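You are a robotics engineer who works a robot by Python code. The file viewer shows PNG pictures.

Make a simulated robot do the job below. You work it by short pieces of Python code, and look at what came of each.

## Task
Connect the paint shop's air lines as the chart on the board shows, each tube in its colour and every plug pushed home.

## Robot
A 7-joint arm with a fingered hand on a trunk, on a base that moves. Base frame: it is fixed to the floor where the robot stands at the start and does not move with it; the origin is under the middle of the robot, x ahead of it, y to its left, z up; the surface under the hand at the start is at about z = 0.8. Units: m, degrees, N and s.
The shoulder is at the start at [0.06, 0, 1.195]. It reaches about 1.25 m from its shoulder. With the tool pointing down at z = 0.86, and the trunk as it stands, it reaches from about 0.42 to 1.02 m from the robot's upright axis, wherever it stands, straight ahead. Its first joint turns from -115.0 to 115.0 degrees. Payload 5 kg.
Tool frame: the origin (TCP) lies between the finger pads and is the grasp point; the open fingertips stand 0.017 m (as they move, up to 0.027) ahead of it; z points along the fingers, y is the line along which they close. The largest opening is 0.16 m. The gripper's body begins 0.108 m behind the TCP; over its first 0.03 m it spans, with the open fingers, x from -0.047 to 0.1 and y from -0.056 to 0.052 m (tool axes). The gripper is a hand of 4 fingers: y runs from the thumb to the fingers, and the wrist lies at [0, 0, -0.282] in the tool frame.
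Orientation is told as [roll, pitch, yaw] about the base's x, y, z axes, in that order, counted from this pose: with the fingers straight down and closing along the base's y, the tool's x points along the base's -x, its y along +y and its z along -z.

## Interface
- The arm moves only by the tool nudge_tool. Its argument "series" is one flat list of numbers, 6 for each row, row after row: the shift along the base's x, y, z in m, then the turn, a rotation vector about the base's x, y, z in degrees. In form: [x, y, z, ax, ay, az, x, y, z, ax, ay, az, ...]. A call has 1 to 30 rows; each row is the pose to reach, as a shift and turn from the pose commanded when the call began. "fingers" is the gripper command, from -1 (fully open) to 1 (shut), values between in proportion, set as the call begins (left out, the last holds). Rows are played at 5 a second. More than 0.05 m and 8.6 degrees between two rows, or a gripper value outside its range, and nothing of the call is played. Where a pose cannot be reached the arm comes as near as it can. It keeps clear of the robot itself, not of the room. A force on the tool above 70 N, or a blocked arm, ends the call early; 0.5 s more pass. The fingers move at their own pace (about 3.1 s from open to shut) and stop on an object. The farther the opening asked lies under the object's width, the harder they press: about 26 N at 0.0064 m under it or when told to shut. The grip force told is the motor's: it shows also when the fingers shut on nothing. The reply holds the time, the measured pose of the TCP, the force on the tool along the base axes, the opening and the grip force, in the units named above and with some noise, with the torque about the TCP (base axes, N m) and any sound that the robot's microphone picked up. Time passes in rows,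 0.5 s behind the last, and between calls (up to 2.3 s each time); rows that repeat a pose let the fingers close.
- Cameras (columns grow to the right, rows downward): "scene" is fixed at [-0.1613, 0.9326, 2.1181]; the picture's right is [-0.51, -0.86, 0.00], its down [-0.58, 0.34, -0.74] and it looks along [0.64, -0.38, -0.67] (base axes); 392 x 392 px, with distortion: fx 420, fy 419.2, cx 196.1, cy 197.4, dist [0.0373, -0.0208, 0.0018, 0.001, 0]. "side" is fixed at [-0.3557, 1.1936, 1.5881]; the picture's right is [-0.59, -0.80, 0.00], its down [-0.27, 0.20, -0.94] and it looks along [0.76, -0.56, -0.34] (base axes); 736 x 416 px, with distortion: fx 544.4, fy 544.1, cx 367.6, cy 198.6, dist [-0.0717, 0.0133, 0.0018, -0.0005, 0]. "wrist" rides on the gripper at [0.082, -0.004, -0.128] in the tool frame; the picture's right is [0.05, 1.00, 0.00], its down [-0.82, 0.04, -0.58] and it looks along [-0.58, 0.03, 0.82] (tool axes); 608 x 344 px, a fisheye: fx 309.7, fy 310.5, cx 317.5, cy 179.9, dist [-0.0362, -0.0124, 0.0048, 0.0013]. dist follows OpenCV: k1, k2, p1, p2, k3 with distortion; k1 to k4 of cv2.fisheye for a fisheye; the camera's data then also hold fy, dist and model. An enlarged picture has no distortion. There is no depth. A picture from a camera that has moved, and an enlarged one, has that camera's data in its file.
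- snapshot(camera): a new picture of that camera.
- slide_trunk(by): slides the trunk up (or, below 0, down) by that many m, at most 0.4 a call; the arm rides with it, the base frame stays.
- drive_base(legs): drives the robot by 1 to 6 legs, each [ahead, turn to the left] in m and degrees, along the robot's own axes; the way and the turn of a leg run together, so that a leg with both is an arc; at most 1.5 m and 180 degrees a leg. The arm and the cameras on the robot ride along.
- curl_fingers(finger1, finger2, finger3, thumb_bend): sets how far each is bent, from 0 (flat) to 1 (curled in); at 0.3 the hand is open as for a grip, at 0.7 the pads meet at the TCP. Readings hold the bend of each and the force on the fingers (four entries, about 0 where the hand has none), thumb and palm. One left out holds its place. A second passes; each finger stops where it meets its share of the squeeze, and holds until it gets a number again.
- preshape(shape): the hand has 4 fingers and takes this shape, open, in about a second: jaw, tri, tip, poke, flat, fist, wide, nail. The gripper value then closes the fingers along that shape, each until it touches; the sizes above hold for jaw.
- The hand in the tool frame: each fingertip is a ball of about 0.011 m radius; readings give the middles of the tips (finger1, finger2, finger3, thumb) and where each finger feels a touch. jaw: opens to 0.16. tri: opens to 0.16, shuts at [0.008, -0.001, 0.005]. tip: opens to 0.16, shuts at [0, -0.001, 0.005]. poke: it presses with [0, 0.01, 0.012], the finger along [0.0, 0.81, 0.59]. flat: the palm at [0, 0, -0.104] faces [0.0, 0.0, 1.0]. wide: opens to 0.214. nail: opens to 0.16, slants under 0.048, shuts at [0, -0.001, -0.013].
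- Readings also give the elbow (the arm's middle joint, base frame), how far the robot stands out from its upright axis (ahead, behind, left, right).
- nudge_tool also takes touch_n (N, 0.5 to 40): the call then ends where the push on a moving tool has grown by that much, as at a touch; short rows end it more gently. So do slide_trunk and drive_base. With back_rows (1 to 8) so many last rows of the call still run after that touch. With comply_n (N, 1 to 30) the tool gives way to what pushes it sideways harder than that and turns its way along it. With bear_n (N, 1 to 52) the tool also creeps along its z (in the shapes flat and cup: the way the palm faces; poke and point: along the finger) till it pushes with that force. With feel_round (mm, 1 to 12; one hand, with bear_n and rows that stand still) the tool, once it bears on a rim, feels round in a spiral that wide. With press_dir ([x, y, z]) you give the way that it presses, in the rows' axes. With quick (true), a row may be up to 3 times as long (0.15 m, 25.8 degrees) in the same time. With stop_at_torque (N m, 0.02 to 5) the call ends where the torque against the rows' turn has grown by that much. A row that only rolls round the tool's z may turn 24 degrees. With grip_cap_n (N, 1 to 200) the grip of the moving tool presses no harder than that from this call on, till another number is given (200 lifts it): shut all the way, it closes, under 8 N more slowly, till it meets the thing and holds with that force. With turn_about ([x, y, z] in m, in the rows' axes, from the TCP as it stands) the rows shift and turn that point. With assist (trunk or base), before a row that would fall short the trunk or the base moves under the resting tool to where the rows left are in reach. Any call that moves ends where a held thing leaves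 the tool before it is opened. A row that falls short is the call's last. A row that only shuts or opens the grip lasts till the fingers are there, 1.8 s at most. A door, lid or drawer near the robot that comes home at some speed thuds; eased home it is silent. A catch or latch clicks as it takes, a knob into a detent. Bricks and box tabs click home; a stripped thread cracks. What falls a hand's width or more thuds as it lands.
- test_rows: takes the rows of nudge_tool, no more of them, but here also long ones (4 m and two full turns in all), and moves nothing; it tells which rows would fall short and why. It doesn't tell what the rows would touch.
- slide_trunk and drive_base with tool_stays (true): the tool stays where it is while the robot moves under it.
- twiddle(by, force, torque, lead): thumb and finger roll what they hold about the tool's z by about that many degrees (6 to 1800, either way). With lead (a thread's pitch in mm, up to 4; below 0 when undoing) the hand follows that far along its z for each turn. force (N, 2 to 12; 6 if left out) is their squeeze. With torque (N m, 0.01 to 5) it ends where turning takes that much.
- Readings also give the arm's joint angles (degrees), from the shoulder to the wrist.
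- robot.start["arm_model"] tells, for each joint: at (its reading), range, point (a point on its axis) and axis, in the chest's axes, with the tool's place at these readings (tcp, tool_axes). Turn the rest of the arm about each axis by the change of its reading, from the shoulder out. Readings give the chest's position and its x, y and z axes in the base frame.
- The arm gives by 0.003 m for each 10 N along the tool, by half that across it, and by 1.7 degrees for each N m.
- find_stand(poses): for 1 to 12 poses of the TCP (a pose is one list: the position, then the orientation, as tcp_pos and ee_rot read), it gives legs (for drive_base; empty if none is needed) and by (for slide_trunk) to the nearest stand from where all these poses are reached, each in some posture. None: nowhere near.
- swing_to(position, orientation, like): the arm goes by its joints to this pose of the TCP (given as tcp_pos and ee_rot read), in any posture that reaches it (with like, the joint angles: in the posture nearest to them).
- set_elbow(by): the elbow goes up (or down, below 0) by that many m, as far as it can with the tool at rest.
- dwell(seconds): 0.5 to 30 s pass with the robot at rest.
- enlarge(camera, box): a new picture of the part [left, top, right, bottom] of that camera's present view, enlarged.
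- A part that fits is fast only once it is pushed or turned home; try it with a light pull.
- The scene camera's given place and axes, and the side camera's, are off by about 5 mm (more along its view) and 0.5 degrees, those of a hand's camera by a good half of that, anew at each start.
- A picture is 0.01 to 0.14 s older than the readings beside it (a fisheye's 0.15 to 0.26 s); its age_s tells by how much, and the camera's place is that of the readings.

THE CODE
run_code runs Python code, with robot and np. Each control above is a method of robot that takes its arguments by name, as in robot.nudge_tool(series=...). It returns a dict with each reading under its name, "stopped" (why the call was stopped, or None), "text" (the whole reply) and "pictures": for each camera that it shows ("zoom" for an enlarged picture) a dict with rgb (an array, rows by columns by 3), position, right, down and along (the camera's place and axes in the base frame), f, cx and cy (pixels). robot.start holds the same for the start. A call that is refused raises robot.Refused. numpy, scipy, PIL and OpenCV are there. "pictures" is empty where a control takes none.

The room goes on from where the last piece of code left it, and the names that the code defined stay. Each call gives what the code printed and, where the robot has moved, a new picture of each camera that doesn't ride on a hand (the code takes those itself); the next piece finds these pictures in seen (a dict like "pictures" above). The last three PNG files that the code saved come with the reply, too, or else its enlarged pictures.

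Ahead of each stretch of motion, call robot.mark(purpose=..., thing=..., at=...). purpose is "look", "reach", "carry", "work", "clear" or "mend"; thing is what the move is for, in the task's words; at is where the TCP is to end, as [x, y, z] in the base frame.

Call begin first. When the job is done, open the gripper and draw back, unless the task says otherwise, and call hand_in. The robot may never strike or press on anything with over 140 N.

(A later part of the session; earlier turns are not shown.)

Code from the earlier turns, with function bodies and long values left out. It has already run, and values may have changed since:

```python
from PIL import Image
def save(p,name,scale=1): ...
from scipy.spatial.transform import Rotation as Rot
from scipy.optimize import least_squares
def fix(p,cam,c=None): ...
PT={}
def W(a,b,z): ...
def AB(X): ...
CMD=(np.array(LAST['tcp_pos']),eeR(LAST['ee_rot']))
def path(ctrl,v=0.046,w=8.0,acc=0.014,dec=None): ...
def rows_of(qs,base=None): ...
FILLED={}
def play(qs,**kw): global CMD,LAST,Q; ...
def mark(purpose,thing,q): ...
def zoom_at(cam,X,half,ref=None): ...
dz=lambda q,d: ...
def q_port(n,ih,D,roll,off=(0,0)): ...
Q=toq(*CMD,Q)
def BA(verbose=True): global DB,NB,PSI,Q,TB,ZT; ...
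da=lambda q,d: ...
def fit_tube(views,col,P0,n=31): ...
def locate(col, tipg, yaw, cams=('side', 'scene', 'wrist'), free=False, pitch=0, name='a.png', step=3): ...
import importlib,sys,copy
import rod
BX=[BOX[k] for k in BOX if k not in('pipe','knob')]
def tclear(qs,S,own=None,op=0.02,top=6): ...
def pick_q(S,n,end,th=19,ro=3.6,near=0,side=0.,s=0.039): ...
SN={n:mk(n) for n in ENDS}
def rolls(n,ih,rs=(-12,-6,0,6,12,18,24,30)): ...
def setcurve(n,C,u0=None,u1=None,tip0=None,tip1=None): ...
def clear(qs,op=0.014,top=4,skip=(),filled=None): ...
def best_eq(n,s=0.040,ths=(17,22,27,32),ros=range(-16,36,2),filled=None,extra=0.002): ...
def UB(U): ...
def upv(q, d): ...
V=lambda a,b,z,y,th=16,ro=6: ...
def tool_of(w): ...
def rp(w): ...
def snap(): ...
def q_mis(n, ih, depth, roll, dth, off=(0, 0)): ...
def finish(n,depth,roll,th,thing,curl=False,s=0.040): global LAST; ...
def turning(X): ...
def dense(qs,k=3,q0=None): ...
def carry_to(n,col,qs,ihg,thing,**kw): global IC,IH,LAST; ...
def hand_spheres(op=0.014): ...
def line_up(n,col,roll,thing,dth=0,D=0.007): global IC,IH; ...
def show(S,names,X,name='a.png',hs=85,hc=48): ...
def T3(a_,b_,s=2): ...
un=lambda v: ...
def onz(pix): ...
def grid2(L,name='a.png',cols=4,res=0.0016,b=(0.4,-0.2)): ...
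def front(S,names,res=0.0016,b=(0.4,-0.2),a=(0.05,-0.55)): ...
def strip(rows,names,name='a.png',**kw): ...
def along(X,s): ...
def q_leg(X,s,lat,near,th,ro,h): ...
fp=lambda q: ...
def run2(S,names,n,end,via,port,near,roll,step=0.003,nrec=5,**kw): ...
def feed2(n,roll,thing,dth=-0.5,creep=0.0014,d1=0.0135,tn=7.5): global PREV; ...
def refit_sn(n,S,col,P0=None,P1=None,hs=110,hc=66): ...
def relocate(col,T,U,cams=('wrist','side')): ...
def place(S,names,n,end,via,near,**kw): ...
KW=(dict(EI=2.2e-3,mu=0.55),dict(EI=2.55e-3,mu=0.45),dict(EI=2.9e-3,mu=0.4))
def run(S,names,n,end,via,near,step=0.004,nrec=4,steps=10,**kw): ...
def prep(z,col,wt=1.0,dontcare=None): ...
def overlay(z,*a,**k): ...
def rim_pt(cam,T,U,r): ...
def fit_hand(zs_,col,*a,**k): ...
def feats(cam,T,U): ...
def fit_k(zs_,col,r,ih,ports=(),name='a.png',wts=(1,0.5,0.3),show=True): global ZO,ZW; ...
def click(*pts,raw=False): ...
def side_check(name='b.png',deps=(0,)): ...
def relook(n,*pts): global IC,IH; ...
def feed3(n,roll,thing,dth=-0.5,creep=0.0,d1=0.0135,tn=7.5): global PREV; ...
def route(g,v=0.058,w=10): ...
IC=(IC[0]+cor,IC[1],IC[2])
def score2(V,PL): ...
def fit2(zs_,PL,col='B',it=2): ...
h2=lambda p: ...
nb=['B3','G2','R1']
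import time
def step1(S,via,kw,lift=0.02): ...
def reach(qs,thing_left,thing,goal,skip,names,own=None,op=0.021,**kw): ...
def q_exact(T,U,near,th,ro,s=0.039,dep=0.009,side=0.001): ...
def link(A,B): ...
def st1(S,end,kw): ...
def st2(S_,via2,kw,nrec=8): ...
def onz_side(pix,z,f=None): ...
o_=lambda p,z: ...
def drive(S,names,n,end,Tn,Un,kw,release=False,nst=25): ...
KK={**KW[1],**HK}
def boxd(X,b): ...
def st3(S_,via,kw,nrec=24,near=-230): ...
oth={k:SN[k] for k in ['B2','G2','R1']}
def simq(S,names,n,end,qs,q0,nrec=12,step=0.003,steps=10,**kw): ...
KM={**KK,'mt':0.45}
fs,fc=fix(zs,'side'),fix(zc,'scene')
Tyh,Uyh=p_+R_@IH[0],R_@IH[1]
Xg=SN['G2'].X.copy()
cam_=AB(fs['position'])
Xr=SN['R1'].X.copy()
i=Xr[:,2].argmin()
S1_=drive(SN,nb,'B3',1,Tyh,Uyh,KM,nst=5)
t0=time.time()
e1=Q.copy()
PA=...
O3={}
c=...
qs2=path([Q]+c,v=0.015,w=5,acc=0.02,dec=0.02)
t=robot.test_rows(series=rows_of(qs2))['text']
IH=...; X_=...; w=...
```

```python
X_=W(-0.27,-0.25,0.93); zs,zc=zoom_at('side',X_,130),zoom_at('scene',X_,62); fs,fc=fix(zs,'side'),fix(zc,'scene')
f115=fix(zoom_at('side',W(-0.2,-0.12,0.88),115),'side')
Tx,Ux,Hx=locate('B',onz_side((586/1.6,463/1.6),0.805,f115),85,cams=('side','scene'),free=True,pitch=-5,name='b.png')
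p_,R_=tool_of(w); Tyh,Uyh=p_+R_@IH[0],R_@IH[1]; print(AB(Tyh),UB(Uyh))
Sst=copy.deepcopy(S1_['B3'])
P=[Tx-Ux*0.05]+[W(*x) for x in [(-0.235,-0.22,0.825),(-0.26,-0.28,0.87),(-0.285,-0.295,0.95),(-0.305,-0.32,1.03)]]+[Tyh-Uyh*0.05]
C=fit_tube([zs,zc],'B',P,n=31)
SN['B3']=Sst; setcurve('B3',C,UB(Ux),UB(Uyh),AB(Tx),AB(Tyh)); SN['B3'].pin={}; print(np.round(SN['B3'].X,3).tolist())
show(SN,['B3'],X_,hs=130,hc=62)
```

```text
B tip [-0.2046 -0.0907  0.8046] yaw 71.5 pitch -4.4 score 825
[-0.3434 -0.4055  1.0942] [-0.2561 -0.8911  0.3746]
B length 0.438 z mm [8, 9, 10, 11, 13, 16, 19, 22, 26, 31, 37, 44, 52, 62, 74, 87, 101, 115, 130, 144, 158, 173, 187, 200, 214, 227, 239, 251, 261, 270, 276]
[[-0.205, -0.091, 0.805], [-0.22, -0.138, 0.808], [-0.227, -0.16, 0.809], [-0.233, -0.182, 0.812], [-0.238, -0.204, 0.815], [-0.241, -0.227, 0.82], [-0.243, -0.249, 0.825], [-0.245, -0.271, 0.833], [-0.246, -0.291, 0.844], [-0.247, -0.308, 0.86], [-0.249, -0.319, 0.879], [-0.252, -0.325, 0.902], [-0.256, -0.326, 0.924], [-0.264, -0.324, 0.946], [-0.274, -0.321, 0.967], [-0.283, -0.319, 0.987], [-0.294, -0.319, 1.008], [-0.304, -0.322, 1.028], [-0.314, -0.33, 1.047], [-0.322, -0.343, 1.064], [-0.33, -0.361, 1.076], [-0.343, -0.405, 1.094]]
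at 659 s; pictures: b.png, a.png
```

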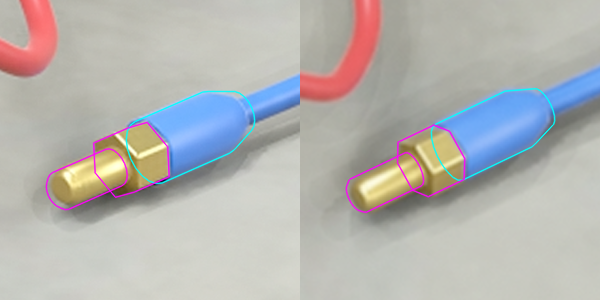

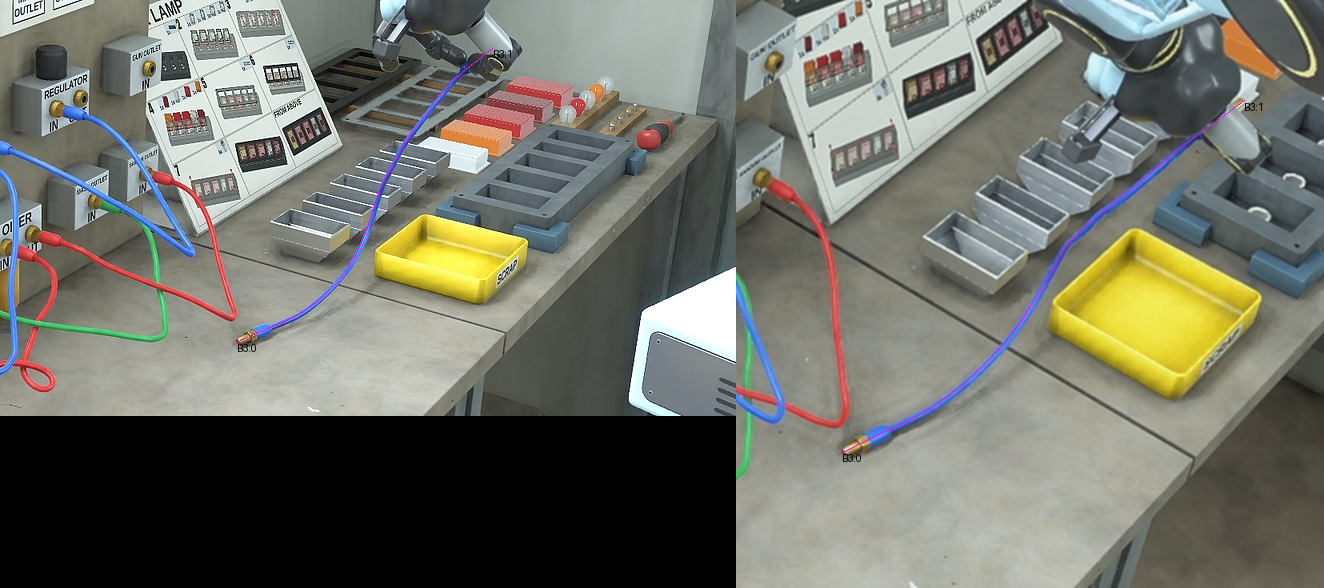

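```python
Xo=SN['B3'].X.copy()
def rest_from(X,Nz,Fa,Fb,EI=0.00255,lp=0.17):
    # rest bends that hold this shape, with the table's push (Nz) and friction on the free plug; units: weight per metre
    LT=rod.LT; wt=np.r_[lp*.4,lp*.6+LT/2,[LT]*18,lp*.6+LT/2,lp*.4]; Fo=np.zeros((22,3)); Fo[:,2]=-wt; Fo[0]+=[0,0,wt[0]*0.7]; Fo[1]+=[Fa,Fb,Nz]
    R=rod.frames(X); kb=np.r_[2,[1]*18,2]*EI/LT; Q0=[]
    for j in range(20):
        M=np.cross(X[:j+1]-X[j+1],Fo[:j+1]).sum(0)      # load of the free side about this joint
        Q0.append(R[j].T@Rot.from_rotvec(M/kb[j]).as_matrix()@R[j+1])
    return R,np.array(Q0)
from scipy.ndimage import gaussian_filter1d
Xs=Xo.copy()
def cost(x):
    R,Q0=rest_from(Xs,*x); v=Rot.from_matrix(Q0).as_rotvec(); w_=np.ones(20); w_[7:13]=0.3
    return np.r_[(v*w_[:,None]).ravel(),np.array(x[1:])*2]
x=least_squares(cost,[0.2,0,0]).x; R0_,Q0_=rest_from(Xs,*x); print(x,np.round(np.degrees(Rot.from_matrix(Q0_).as_rotvec()[:,:2])).astype(int).tolist())
tb=copy.deepcopy(SN['B3']); tb.X=Xs.copy(); tb.R=R0_; tb.Q0=Q0_; tb.pin={}; tb.hold(1)
sub={'B3':copy.deepcopy(tb)}; rod.simulate(sub,steps=30,boxes=BX,**KW[1]); print(np.round((sub['B3'].X-Xs)[::3]*1e3).tolist())
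SN['B3']=tb
best_eq('RO',ros=range(10,40,2)); best_eq('GU',ths=(22,))
ihg=(IH[0],IH[1],IH[2]); rolls('RO',ihg,rs=(16,20,22,24,26,30)); rolls('GU',ihg,rs=(-6,0,6,12))
```

```text
[ 0.2842  0.027  -0.0905] [[1, -2], [2, 2], [2, 1], [1, -1], [0, -1], [-1, 0], [-3, 4], [-5, 9], [-7, 13], [-10, 13], [-15, 1], [-7, -12], [-3, -7], [-2, -3], [0, -3], [2, -3], [4, -1], [4, -3], [-2, -7], [2, -2]]
[[-0.0, 1.0, 1.0], [-4.0, -1.0, -9.0], [-5.0, -4.0, -14.0], [-5.0, -8.0, -15.0], [-2.0, -7.0, -12.0], [1.0, -3.0, -8.0], [1.0, 0.0, -4.0], [0.0, -0.0, -0.0]]
RO th 17 best roll 38 f2tip-plugRI 14@0, f2-plugRI 16@0, f3-blkRE 18@0 | ok [18, 20, 22, 24, 26, 28, 30, 32, 34, 36, 38]
RO th 22 best roll 38 f2tip-plugRI 14@0, f2-plugRI 16@0, f3-blkRE 20@0 | ok [18, 20, 22, 24, 26, 28, 30, 32, 34, 36, 38]
RO th 27 best roll 38 f2tip-plugRI 14@0, f2-plugRI 16@0, thtip-blkRE 20@0 | ok [20, 22, 24, 26, 28, 30, 32, 34, 36, 38]
RO th 32 best roll 38 f2tip-plugRI 13@0, f2-plugRI 16@0, thtip-blkRE 20@0 | ok [20, 22, 24, 26, 28, 30, 32, 34, 36, 38]
GU th 22 best roll 34 thtip-blkGU 20@0, f2tip-blkGU 21@0, th-blkGU 21@0 | ok [18, 20, 22, 24, 26, 28, 30, 32, 34]
RO 16 f2-plugRI 11@0, f2tip-plugRI 12@0, f3-blkRE 15@0, f2-tubeRI 16@0
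RO 20 f3-blkRE 14@0, f2-plugRI 14@0, f2tip-plugRI 14@0, f2-tubeRI 19@0
RO 22 f3-blkRE 14@0, f2-plugRI 15@0, f2tip-plugRI 16@0, f2-tubeRI 20@0
RO 24 f3-blkRE 14@0, f2-plugRI 17@0, f2tip-plugRI 17@0, f2-tubeRI 22@0
RO 26 f3-blkRE 15@0, f2tip-plugRI 18@0, f2-plugRI 18@0, f2-tubeRI 23@0
RO 30 f3-blkRE 17@0, f2tip-plugRI 21@0, f2-plugRI 21@0, thtip-blkRE 24@0
GU -6 f3-blkRE -6@0, f3-portRO -3@0, f3-knob 15@0, thtip-blkGU 24@0
GU 0 f3-blkRE -6@0, f3-portRO 6@0, f3-knob 12@0, thtip-blkGU 24@0
GU 6 f3-blkRE -4@0, f3-knob 15@0, f3-portRO 18@0, thtip-blkGU 24@0
GU 12 f3-blkRE -0@0, f3-knob 19@0, thtip-blkGU 24@0, f2tip-blkGU 24@0
at 659 s; pictures: none, as the robot has not moved
```

```python
t0=time.time()
n3=['B3','R1']; SN['R1'].hold(0); SN['R1'].hold(1)
def tail(n,ro=22):
    pre=q_port(n,ihg,0.012,ro); return [da(dz(pre,0.005),-0.045),pre]
RT={
 'GU1':[V(-0.36,-0.30,1.12,-80,36,6),V(-0.33,-0.22,1.12,-25,28,14),V(-0.18,-0.225,1.08,-3,20,21)]+tail('GU'),
 'GU2':[V(-0.40,-0.30,1.17,-85,40,6),V(-0.42,-0.18,1.19,-35,36,10),V(-0.22,-0.21,1.10,-3,22,20)]+tail('GU'),
 'RO1':[V(-0.36,-0.28,1.12,-80,36,6),V(-0.34,-0.13,1.12,-25,28,14),V(-0.18,-0.09,1.08,-3,20,21)]+tail('RO'),
 'RO2':[V(-0.40,-0.30,1.17,-85,40,6),V(-0.42,-0.16,1.19,-35,36,10),V(-0.22,-0.09,1.10,-3,22,20)]+tail('RO')}
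O4={}; rows=[]
for k,c in RT.items():
    q_=path([Q]+c,v=0.046,w=8,acc=0.012,dec=0.008); n=k[:2]; q_in_=q_+[q_port(n,ihg,-0.0155,22)]
    S_,F=simq(SN,n3,'B3',1,q_in_,Q,nrec=4,steps=25,**KW[1]); O4[k]=(S_,F,q_); X=S_['B3'].X; g=pick_q(S_,'B3',0,17,3.5,near=0)
    print(k,len(q_),'tip',np.round(X[0],3),'rear z %.3f'%X[1,2],'yaw %.0f'%g[3],'turn %.0f'%turning(X[::-1]),'|',clear(g,0.02,2),'|',tclear(g,{j:S_[j] for j in ('B3','R1','B2','G2')},('B3',0),top=3)); rows.append(F)
Image.fromarray(np.hstack([front(S,['B3','R1','B2','G2'],res=0.003,b=(0.15,-0.45),a=(0.02,-0.45)) for F in rows for S in F[1::2]])).save('a.png'); print(time.time()-t0)
```

```text
pull [0.5 0.4 0.4 0.3 0.3 0.3 0.4 0.4 0.4 0.4 0.4 0.9 1.7 1.7] gap -0.3 link  refl 115 tray 85
GU1 21 tip [-0.386 -0.087  0.805] rear z 0.805 yaw 160 turn -19 | thtip-table 1@0, f1-table 2@0 | 
pull [0.5 0.5 0.5 0.5 0.6 0.5 0.5 0.5 0.5 0.5 0.5 0.5 1.8 1.8] gap 9.7 link  refl 71 tray 81
GU2 22 tip [-0.202 -0.088  0.804] rear z 0.806 yaw 90 turn -90 | thtip-table 1@0, f1-table 2@0 | thtip-R1[10] 3, th-R1[7] 3
pull [0.5 0.4 0.4 0.4 0.3 0.5 0.5 0.5 0.5 0.5 0.5 0.5 1.7 1.7] gap 9.6 link  refl 135 tray 107
RO1 21 tip [-0.14  -0.202  0.805] rear z 0.805 yaw -83 turn 98 | thtip-table 1@0, f1-table 2@0 | f1-G2[4] 10
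pull [0.5 0.5 0.5 0.5 0.6 0.6 0.5 0.5 0.5 0.5 0.5 0.5 1.7 1.7] gap 9.7 link  refl 139 tray 162
RO2 22 tip [-0.176 -0.198  0.805] rear z 0.805 yaw -96 turn 85 | thtip-table 1@0, f1-table 2@0 | f3-R1[5] -0
14.350929498672485
at 659 s; pictures: a.png
```

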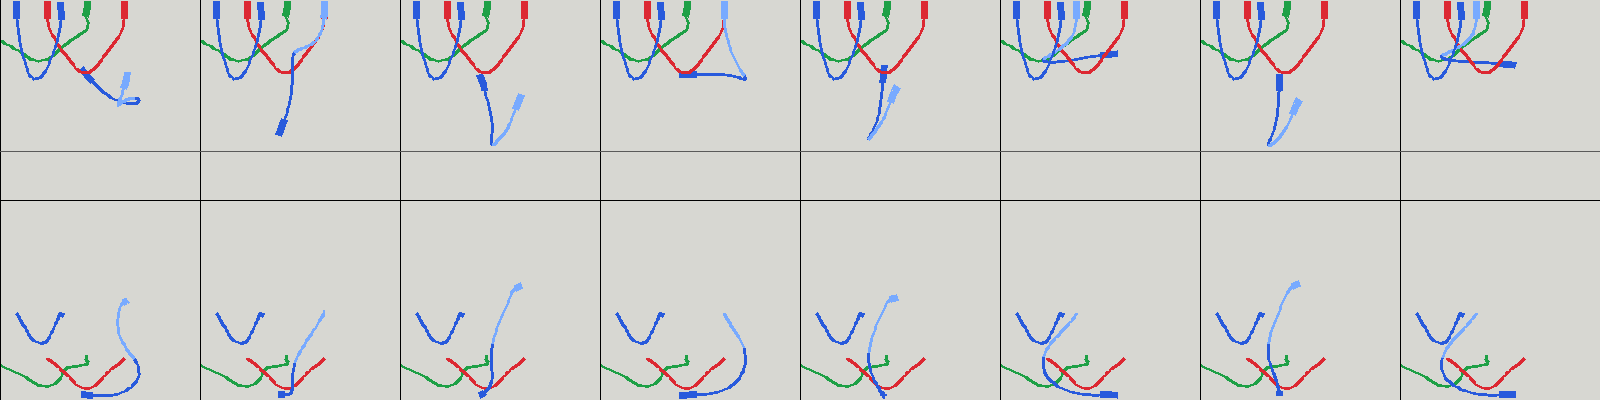

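```python
t0=time.time()
def variant(f):
    t=copy.deepcopy(SN['B3']); t.Q0=Rot.from_rotvec(Rot.from_matrix(t.Q0).as_rotvec()*f).as_matrix(); return {**SN,'B3':t}
VAR=[(variant(1.0),KW[1]),(variant(0.6),KW[0]),(variant(1.4),KW[2])]
def evalr(k,c,n,vs=VAR,v=0.046):
    q_=path([Q]+c,v=v,w=8,acc=0.012,dec=0.008); q_in_=q_+[q_port(n,ihg,-0.0155,22)]; out=[]
    for S0_,kw in vs:
        import io,contextlib
        with contextlib.redirect_stdout(io.StringIO()) as o: S_,F=simq(S0_,n3,'B3',1,q_in_,Q,nrec=6,steps=25,step=0.004,**kw)
        X=S_['B3'].X; g=pick_q(S_,'B3',0,17,3.5,near=-100); out.append(F)
        print(k,len(q_),'tip',np.round(X[0],3),'rear z %.3f'%X[1,2],'yaw %.0f'%g[3],'turn %.0f'%turning(X[::-1]),o.getvalue().split('link')[1].strip(),'|',tclear(g,{j:S_[j] for j in ('B3','R1','B2','G2')},('B3',0),top=3))
    return q_,out
RT={'RO3':[V(-0.30,-0.32,1.10,-80,36,6),V(-0.20,-0.27,1.10,-25,28,14),V(-0.15,-0.12,1.08,-3,20,21)]+tail('RO'),
 'RO4':[V(-0.36,-0.32,1.22,-80,40,6),V(-0.38,-0.20,1.36,-30,40,8),V(-0.27,-0.13,1.22,-3,30,16),V(-0.17,-0.09,1.10,0,20,21)]+tail('RO'),
 'RO5':[V(-0.42,-0.33,1.10,-90,38,6),V(-0.47,-0.22,1.13,-60,36,8),V(-0.30,-0.22,1.10,-15,26,16),V(-0.16,-0.11,1.08,0,20,21)]+tail('RO')}
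O5={k:evalr(k,c,k[:2]) for k,c in RT.items()}
Image.fromarray(np.vstack([np.hstack([front(S,['B3','R1','B2','G2'],res=0.003,b=(0.15,-0.45),a=(0.02,-0.45)) for S in O5[k][1][0]]+[front(F[-1],['B3','R1','B2','G2'],res=0.003,b=(0.15,-0.45),a=(0.02,-0.45)) for F in O5[k][1][1:]]) for k in O5])).save('a.png'); print(time.time()-t0)
```

```text
RO3 21 tip [-0.367 -0.14   0.805] rear z 0.805 yaw -152 turn 29 refl 53 tray 45 | 
RO3 21 tip [-0.208 -0.17   0.805] rear z 0.804 yaw -101 turn 80 refl 62 tray 44 | f2tip-R1[9] -3, f3-R1[6] -1, f2-R1[8] 4
RO3 21 tip [-0.439 -0.058  0.789] rear z 0.805 yaw -176 turn 4 refl 59 tray 71 | 
RO4 24 tip [-0.396 -0.182  0.805] rear z 0.806 yaw -155 turn 26 refl 165 tray 150 | 
RO4 24 tip [-0.367 -0.125  0.806] rear z 0.805 yaw -152 turn 29 refl 179 tray 155 | 
RO4 24 tip [-0.362 -0.191  0.805] rear z 0.806 yaw -149 turn 31 refl 161 tray 131 | 
RO5 22 tip [-0.145 -0.204  0.805] rear z 0.805 yaw -85 turn 96 refl 133 tray 80 | 
RO5 22 tip [-0.223 -0.182  0.806] rear z 0.804 yaw -105 turn 76 refl 158 tray 97 | f2-R1[8] -9, f3-R1[6] -4, f2tip-R1[8] 2
RO5 22 tip [-0.439 -0.055  0.789] rear z 0.805 yaw -177 turn 4 refl 141 tray 77 | 
34.493600606918335
at 659 s; pictures: a.png
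```

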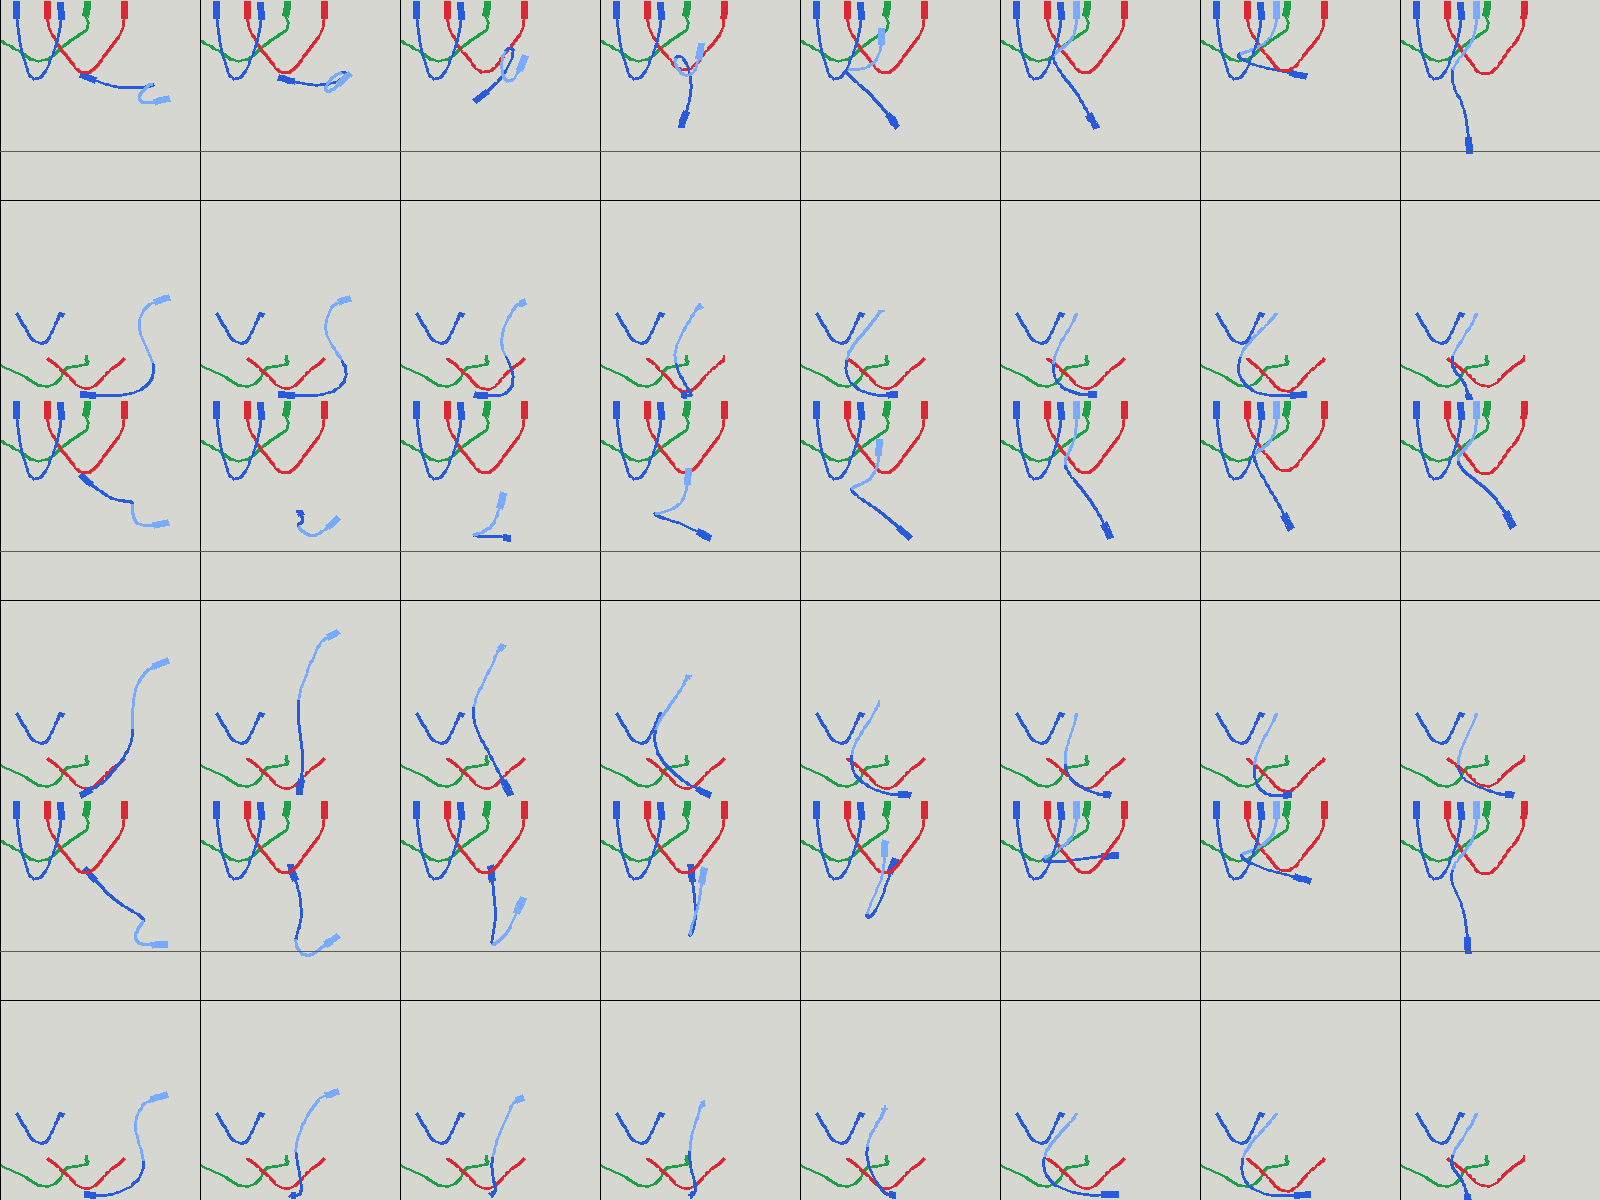

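```python
c=[V(-0.345,-0.325,1.22,-80,40,6),V(-0.35,-0.20,1.36,-30,40,8),V(-0.25,-0.13,1.22,-3,30,16),V(-0.16,-0.09,1.10,0,21,21)]+tail('RO')
qs,out=evalr('RO6',c,'RO',v=0.042)
print(len(qs),clear(dense(qs),0.006,4),'|',tclear(dense(qs),oth,None,0.006,3)); print(robot.test_rows(series=rows_of(qs))['text'][:200]); print(np.array(qs))
```

```text
RO6 24 tip [-0.375 -0.181  0.805] rear z 0.806 yaw -150 turn 31 refl 153 tray 141 | 
RO6 24 tip [-0.345 -0.124  0.806] rear z 0.805 yaw -146 turn 35 refl 167 tray 145 | 
RO6 24 tip [-0.364 -0.193  0.805] rear z 0.807 yaw -149 turn 31 refl 149 tray 143 | 
24 f2-tubeRI 19@71, f2tip-tubeRI 20@71, f2-plugRI 21@71, f2tip-plugRI 21@71 | 
every row is in reach
fingertips at the last pose, as now bent (base frame): [[0.797, 0.245, 1.073], [0.842, 0.17, 1.064], [0.854, 0.254, 1.088], [0.849, 0.143, 1.054]]
[[  -0.331    -0.3623    1.0986 -103.3192   40.        4.1329]
 [  -0.3331   -0.3559    1.1176  -99.5087   39.9993    4.4241]
 [  -0.336    -0.3451    1.1457  -93.4952   39.9939    4.8584]
 [  -0.339    -0.3303    1.1786  -85.799    39.9714    5.379 ]
 [  -0.3412   -0.3142    1.2085  -77.9909   39.9187    5.8809]
 [  -0.3423   -0.2972    1.235   -70.1879   39.8206    6.3724]
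 [  -0.3424   -0.2794    1.2578  -62.3948   39.6577    6.8721]
 [  -0.3411   -0.2608    1.2767  -54.6191   39.4037    7.4035]
 [  -0.3382   -0.2418    1.2914  -46.8731   39.02      7.999 ]
 [  -0.3331   -0.2226    1.3008  -39.1807   38.4451    8.7088]
 [  -0.325    -0.2034    1.3034  -31.5897   37.5782    9.6117]
 [  -0.3128   -0.1844    1.2972  -24.1727   36.3156   10.7757]
 [  -0.2952   -0.1655    1.28    -17.048    34.531    12.2687]
 [  -0.2727   -0.148     1.2518  -10.9381   32.2678   14.0068]
 [  -0.2499   -0.134     1.2209   -6.724    29.9892   15.621 ]
 [  -0.2266   -0.1214    1.1895   -3.7886   27.6749   17.1266]
 [  -0.2023   -0.11      1.1583   -1.9244   25.3264   18.5177]
 [  -0.1761   -0.0999    1.128    -0.957    22.9649   19.7712]
 [  -0.147    -0.0916    1.1002   -0.6272   20.648    20.8354]
 [  -0.1176   -0.0863    1.0801   -0.6462   18.8681   21.5281]
 [  -0.0917   -0.0839    1.0689   -0.7537   17.9065   21.8552]
 [  -0.0718   -0.083     1.0636   -0.8189   17.5339   21.9707]
 [  -0.0591   -0.0828    1.0615   -0.8384   17.4416   21.9976]
 [  -0.0538   -0.0828    1.0608   -0.8403   17.4332   22.    ]]
at 659 s; pictures: scene, side
```

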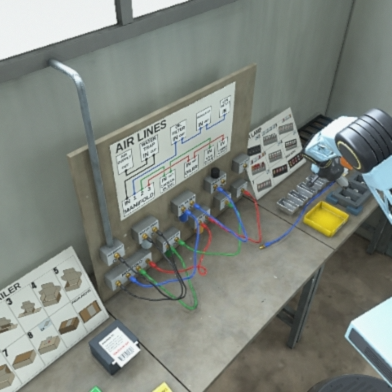

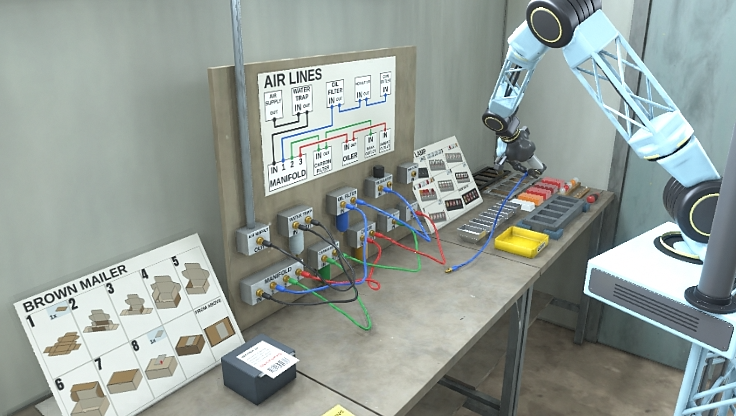

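```python
r=carry_to('RO','B',qs,ihg,'last blue tube to the regulator outlet',fingers=1.0)
```

```text
t 667.7 stop: None | q [-0.0534 -0.0831  1.0611] [-0.9 17.5 22.1] | F(a,b,z) [ 0.3  1.  -0.8] | op 0.0021 grip 11.6 | J [-11.2, 39.8, -11.4, 90.2, 46.4, 46.5, -130.3]
    touch: [-, [0.0006, 0.0055, -0.0021], -, [0.0009, -0.0088, -0.0019]]
    joints allow a turn about the tool's z of: [310.0, -110.0]
[0.0, 11.3, 0.1, 0.1, 11.3, 0.0]
reg ['RO', 'GU'] mm [0.4 0.1 1.5] deg [0.   0.03 0.02] res 0.1
in hand: s 39.7 depth 10.2 side 3.3 | lean 13.5 skew 0.1 | score 399 [-1.4  0.   0.7 -0.8  4.3 26.7]
tip from port (a,b,z) mm [-11.8  -0.5   1.8] yaw -2.3 pitch 3.6 | tool seen - cmd mm [ 1.6  1.3 -1.3]
at 668 s; pictures: scene, side, a.png
```

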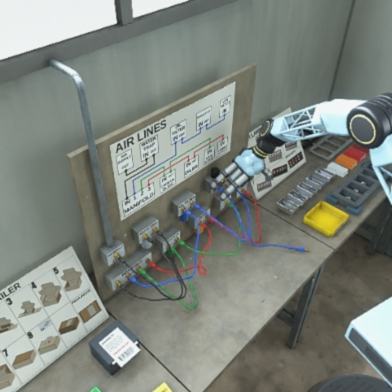

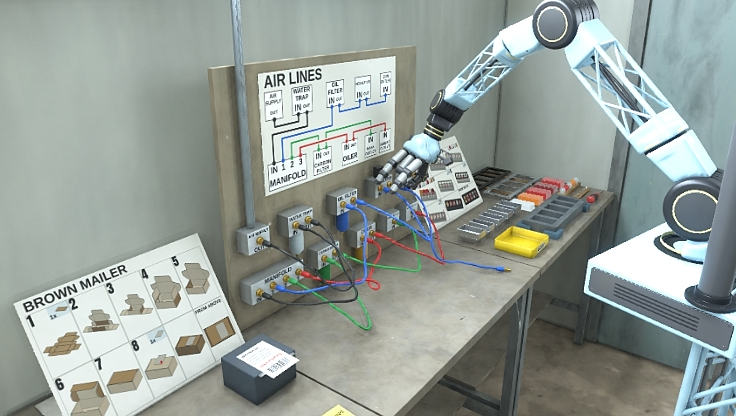

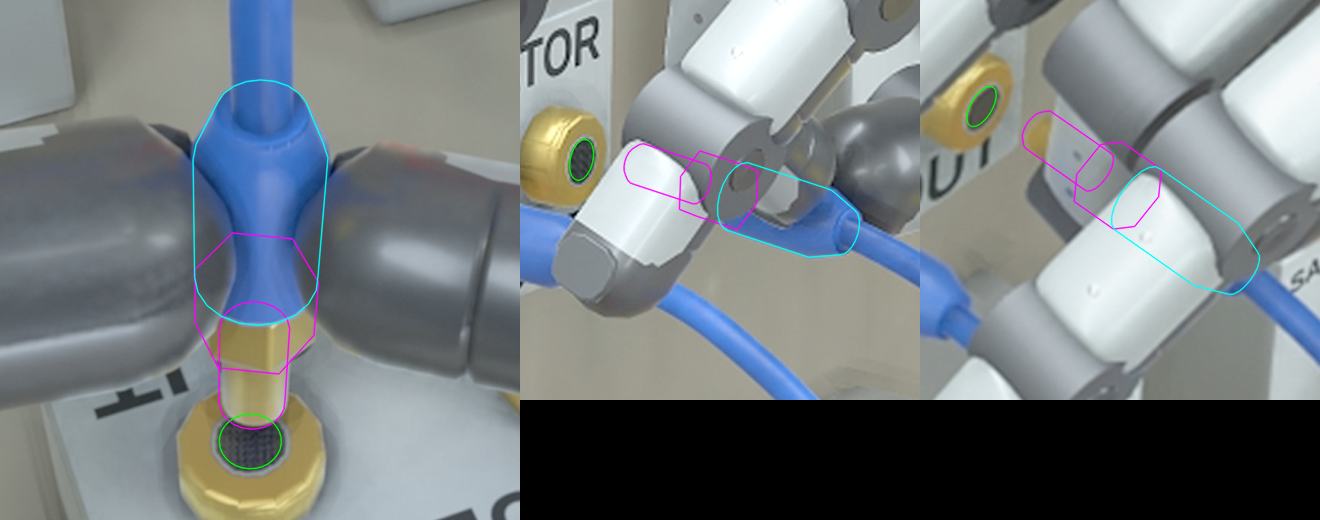

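```python
print(clear([q_mis('RO',IC,d,22,-0.5) for d in (-0.006,0.004,0.0135)],0.006,4,('RO',)))
r=feed3('RO',22,'last blue tube into the regulator outlet',dth=-0.5,creep=0.0002)
```

```text
f3-blkRE 14@2, f2-plugRI 17@2, f2tip-plugRI 17@2, f2-tubeRI 21@1
14 f3-blkRE 14@13, f2-plugRI 17@11, f2tip-plugRI 17@11
t 672.0 stop: stopped in row 14: the force on the tool changed by as much as was asked; the commanded pose now lies on the row's line, as far along as the tool got | q [-0.0305 -0.0849  1.0613] [-0.3 13.2 22. ] | F(a,b,z) [-0.8  0.   0.2] | op 0.0019 grip 25.5 | J [-12.5, 44.1, -13.8, 81.4, 42.7, 54.5, -125.4]
    touch: [-, [0.0008, 0.0048, -0.0008], -, [-0.0006, -0.0087, -0.0016]]
    joints allow a turn about the tool's z of: [310.0, -110.0]
    stopped in row 14: the force on the tool changed by as much as was asked; the commanded pose now lies on the row's line, as far along as the tool got
[0.0, 21.5, 0.1, 0.0, 22.3, 0.1]
   tip by readings mm [10.4 -1.5  0.1] yaw -0.2 pitch -0.3
at 672 s; pictures: scene, side, b.png
```

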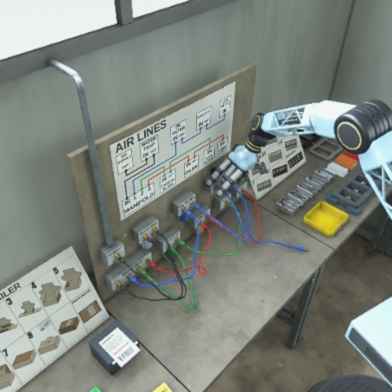

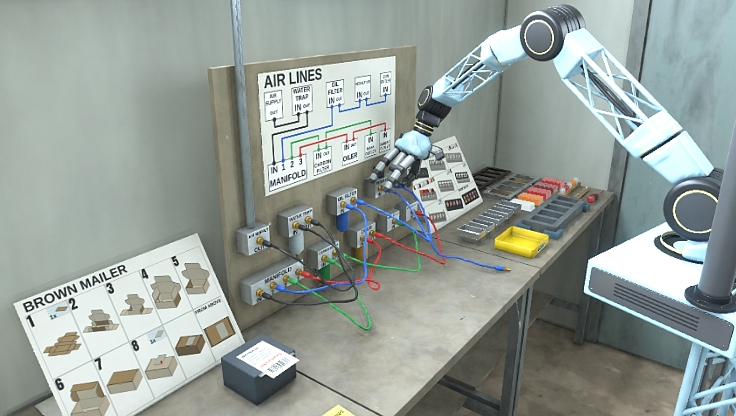

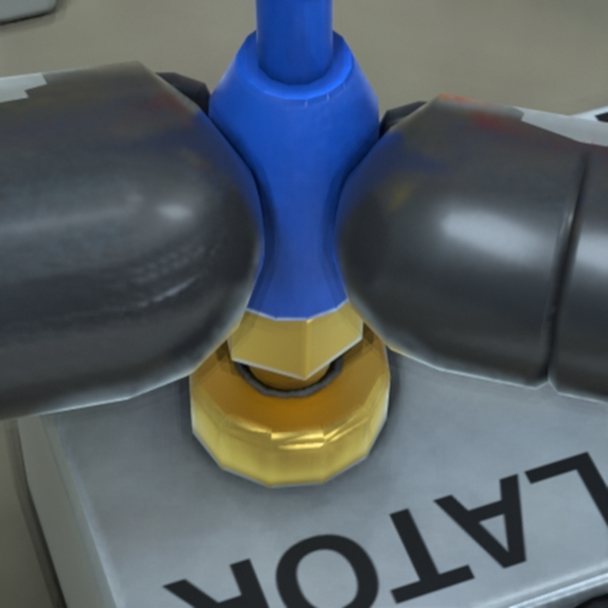

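```python
P_=AB(PT['RO']); of=UB(CMD[1]@(IC[0]-IH[0]))
for roll,th in ((22,20),(24,22),(26,22),(28,22)):
    ro=np.radians(roll); gq=np.array([0.010-0.04,P_[1]+0.002*np.cos(ro)-0.8*of[1],P_[2]+0.002*np.sin(ro)+0.0003-0.8*of[2],0,th,roll]); home=da(gq,0.0055)
    print(roll,th,clear(path([Q,gq],v=0.005,w=3,acc=0.004),0.02,3,skip=('RO',)),'|',clear(da(home,0.003),0.012,3,skip=('RO',)))
```

```text
22 20 f2tip-plugRI 6@3, f2-plugRI 6@3, f2tip-tubeRI 10@3 | f2-plugRI 6@0, f2tip-plugRI 7@0, f3-blkRE 13@0
24 22 f2tip-plugRI 7@4, f2-plugRI 8@4, f2tip-tubeRI 11@4 | f2-plugRI 8@0, f2tip-plugRI 8@0, f3-blkRE 13@0
26 22 f2tip-plugRI 8@4, f2-plugRI 9@4, f2tip-tubeRI 13@4 | f2tip-plugRI 9@0, f2-plugRI 9@0, f3-blkRE 13@0
28 22 f2tip-plugRI 9@4, f2-plugRI 11@4, f2tip-tubeRI 14@4 | f2tip-plugRI 10@0, f2-plugRI 11@0, f3-blkRE 13@0
at 672 s; pictures: none, as the robot has not moved
```

```python
r=finish('RO',0.010,24,21,'last blue tube home in the regulator outlet')
```

```text
offset [ 1.5  1.4 -1.4]
f2tip-plugRI 7@0, f2-plugRI 8@0, f2tip-tubeRI 11@0 | home f2-plugRI 8@0, f2tip-plugRI 8@0, f3-blkRE 13@0
t 674.4 stop: None | q [-0.0282 -0.0807  1.0516] [ 0.1 20.5 23.8] | F(a,b,z) [-0.2 -0.7  0.1] | op 0.02 grip 0.0 | J [-9.6, 42.0, -9.4, 88.1, 49.9, 45.1, -133.3]
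    joints allow a turn about the tool's z of: [310.0, -110.0]
t 676.2 stop: None | q [-0.0283 -0.0812  1.0516] [ 0.1 20.4 23.8] | F(a,b,z) [ 0.1 -0.8  0.4] | op 0.0074 grip 26.1 | J [-9.6, 42.1, -9.4, 88.0, 49.8, 45.2, -133.2]
    mean force: [0.59, -0.22, 0.1]
    touch: [-, [0.0003, 0.006, -0.0132], -, [0.0001, -0.0083, -0.0124]]
    joints allow a turn about the tool's z of: [310.0, -110.0]
[0.0, 21.6, 0.0, 0.0, 22.4, 0.0] [-0.0004, 0.0135, -0.0132] [0.0007, -0.0174, -0.0152]
t 678.1 stop: None | q [-0.0219 -0.081   1.0523] [ 0.  20.5 23.8] | F(a,b,z) [-23.9  -0.8  -0.7] | op 0.0081 grip 26.1 | J [-9.6, 43.0, -9.4, 86.3, 49.4, 45.7, -132.3]
    touch: [-, [-0.0002, 0.0062, -0.0127], -, [-0.0006, -0.0081, -0.0146]]
    joints allow a turn about the tool's z of: [310.0, -110.0]
    heard: snap
[0.1, 23.6, 0.0, 0.1, 25.3, 0.0]
t 679.0 stop: None | q [-0.0237 -0.0819  1.0521] [ 0.1 20.5 23.9] | F(a,b,z) [ 6.6 -2.   0.2] | op 0.0068 grip 26.1 | J [-9.4, 42.4, -9.1, 87.2, 49.4, 45.3, -132.6]
    touch: [-, [-0.0006, 0.0045, -0.0126], -, [-0.0003, -0.008, -0.0129]]
    joints allow a turn about the tool's z of: [310.0, -110.0]
SNAPPED
at 679 s; pictures: scene, side, b.png
```

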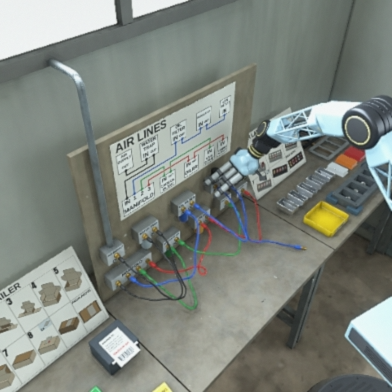

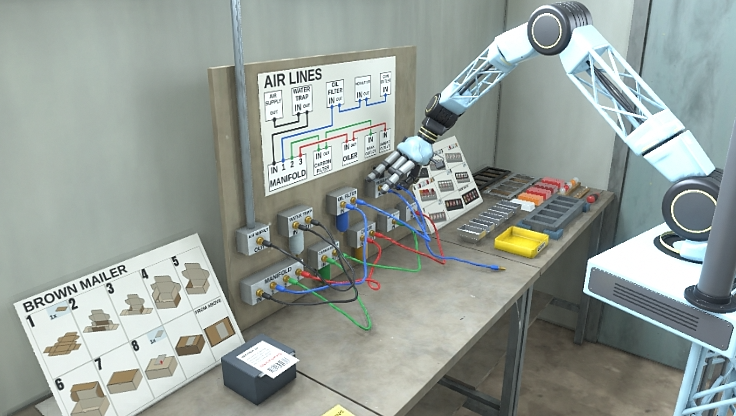

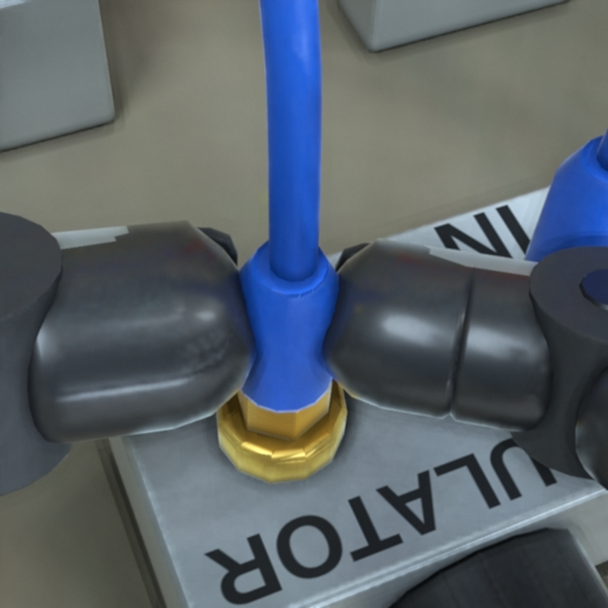

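```python
FILLED['RO']='B'
X_=W(-0.2,-0.12,0.9); zs,zc=zoom_at('side',X_,100),zoom_at('scene',X_,58); fs,fc=fix(zs,'side'),fix(zc,'scene')
save(zs,'b.png',1.8); save(zc,'c.png',2)
tg=onz_side((507,271),0.805,fix(robot.start['pictures']['side'],'side')); print(tg)
T,U,H=locate('B',tg,-147,cams=('side','scene'),free=True,pitch=-3,step=5)
```

```text
[-0.3548 -0.2121  0.805 ]
B tip [-0.3437 -0.2238  0.8034] yaw -137.2 pitch -12.1 score 985
at 679 s; pictures: b.png, c.png, a.png
```

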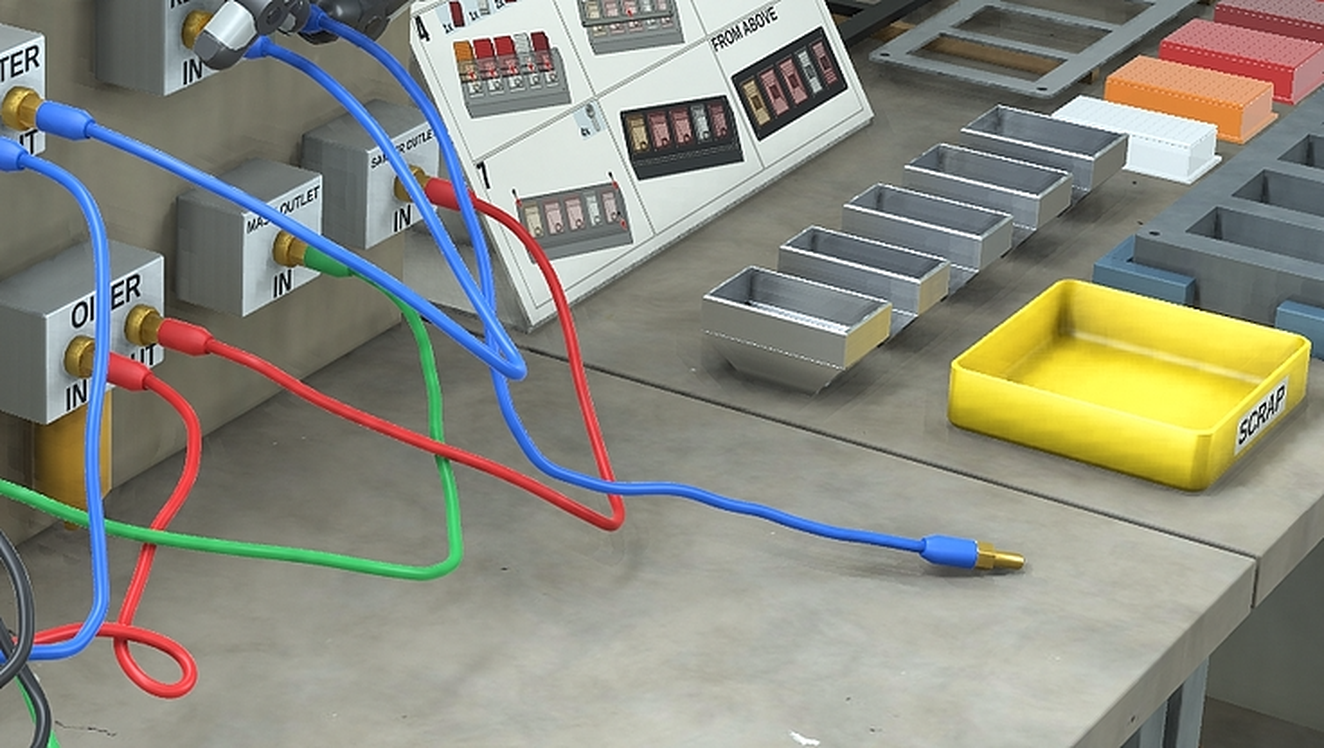

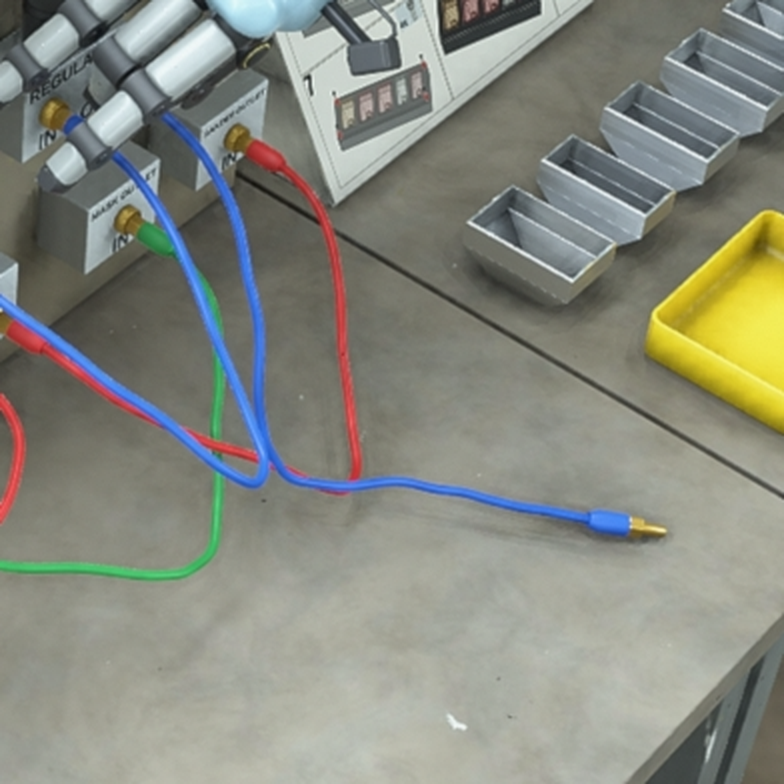

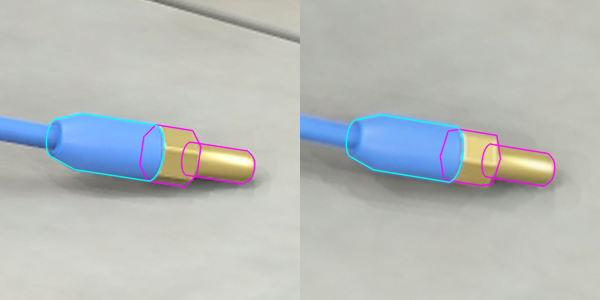

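```python
Sx=out[0][-1]; tb=copy.deepcopy(SN['B3'])
P=[T-U*0.05]+[W(*x) for x in [(-0.25,-0.145,0.835),(-0.19,-0.09,0.86),(-0.15,-0.055,0.92),(-0.12,-0.06,1.0)]]+[PT['RO']-NB*0.0345]
C=fit_tube([zs,zc],'B',P,n=31); SB3pre=copy.deepcopy(SN['B3'])
setcurve('B3',C,UB(U),UB(NB),AB(T),AB(PT['RO']+NB*0.0155)); print(np.round(SN['B3'].X[::2],3).tolist())
g=q_exact(T,U,-137,9.0,4,s=0.042,dep=0.0083,side=0.0018); hov=upv(g,0.027)
qs=path([Q,upv(Q,0.025),Q+[-0.08,-0.03,0.06,-8,-2,-6],V(-0.26,-0.19,1.10,-70,14,8),V(-0.325,-0.205,0.97,-128,9,4),dz(hov,0.05),hov],v=0.0485,w=8.4,acc=0.012,dec=0.007)
print(g,clear(g,0.006,4))
ok=reach(qs,'plug in the regulator outlet','free plug of the last blue tube',g,('RO',),['B3','B2','R1','G2'])
if ok: T,U,H=relocate('B',T,U,cams=('wrist','side','scene'))
```

```text
B length 0.450 z mm [14, 17, 20, 23, 27, 33, 38, 44, 50, 55, 59, 63, 69, 77, 87, 100, 115, 129, 144, 157, 170, 182, 193, 205, 215, 224, 231, 238, 242, 246, 248]
[[-0.344, -0.224, 0.803], [-0.29, -0.176, 0.819], [-0.257, -0.144, 0.832], [-0.229, -0.11, 0.85], [-0.207, -0.07, 0.862], [-0.186, -0.035, 0.885], [-0.166, -0.031, 0.926], [-0.146, -0.049, 0.965], [-0.119, -0.065, 1.001], [-0.085, -0.077, 1.032], [-0.041, -0.081, 1.048]]
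[  -0.314    -0.198     0.8203 -138.0545    9.        4.    ] f1-table -7@0, f3-table 2@0, thtip-table 8@0, f2tip-table 10@0
24 f2tip-plugRI 9@0, f2-plugRI 10@0, f2tip-tubeRI 13@0, f2-tubeRI 14@0 | 
every row is in reach
fingertips at the last pose, as now be
t 681.4 stop: None | q [-0.0235 -0.082   1.0522] [ 0.1 20.5 23.8] | F(a,b,z) [-0.9 -0.2 -1. ] | op 0.0224 grip 0.0 | J [-9.4, 42.6, -9.1, 86.9, 49.2, 45.4, -132.4]
    mean force: [-0.08, -0.08, 0.32]
    joints allow a turn about the tool's z of: [310.0, -110.0]
[0.0, 0.0, 0.0, 0.0, 0.1, 0.1]
t 686.6 stop: None | q [-0.3103 -0.193   0.8461] [-137.8    8.8    4. ] | F(a,b,z) [-0.2 -0.  -0.9] | op 0.0224 grip 0.0 | J [-40.1, 56.8, -47.4, 116.5, 57.4, 34.8, -12.4]
    joints allow a turn about the tool's z of: [190.0, -260.0]
B tip [-0.3438 -0.2226  0.8039] yaw -136.5 pitch -12.0 score 552
at 687 s; pictures: scene, side, a.png
```

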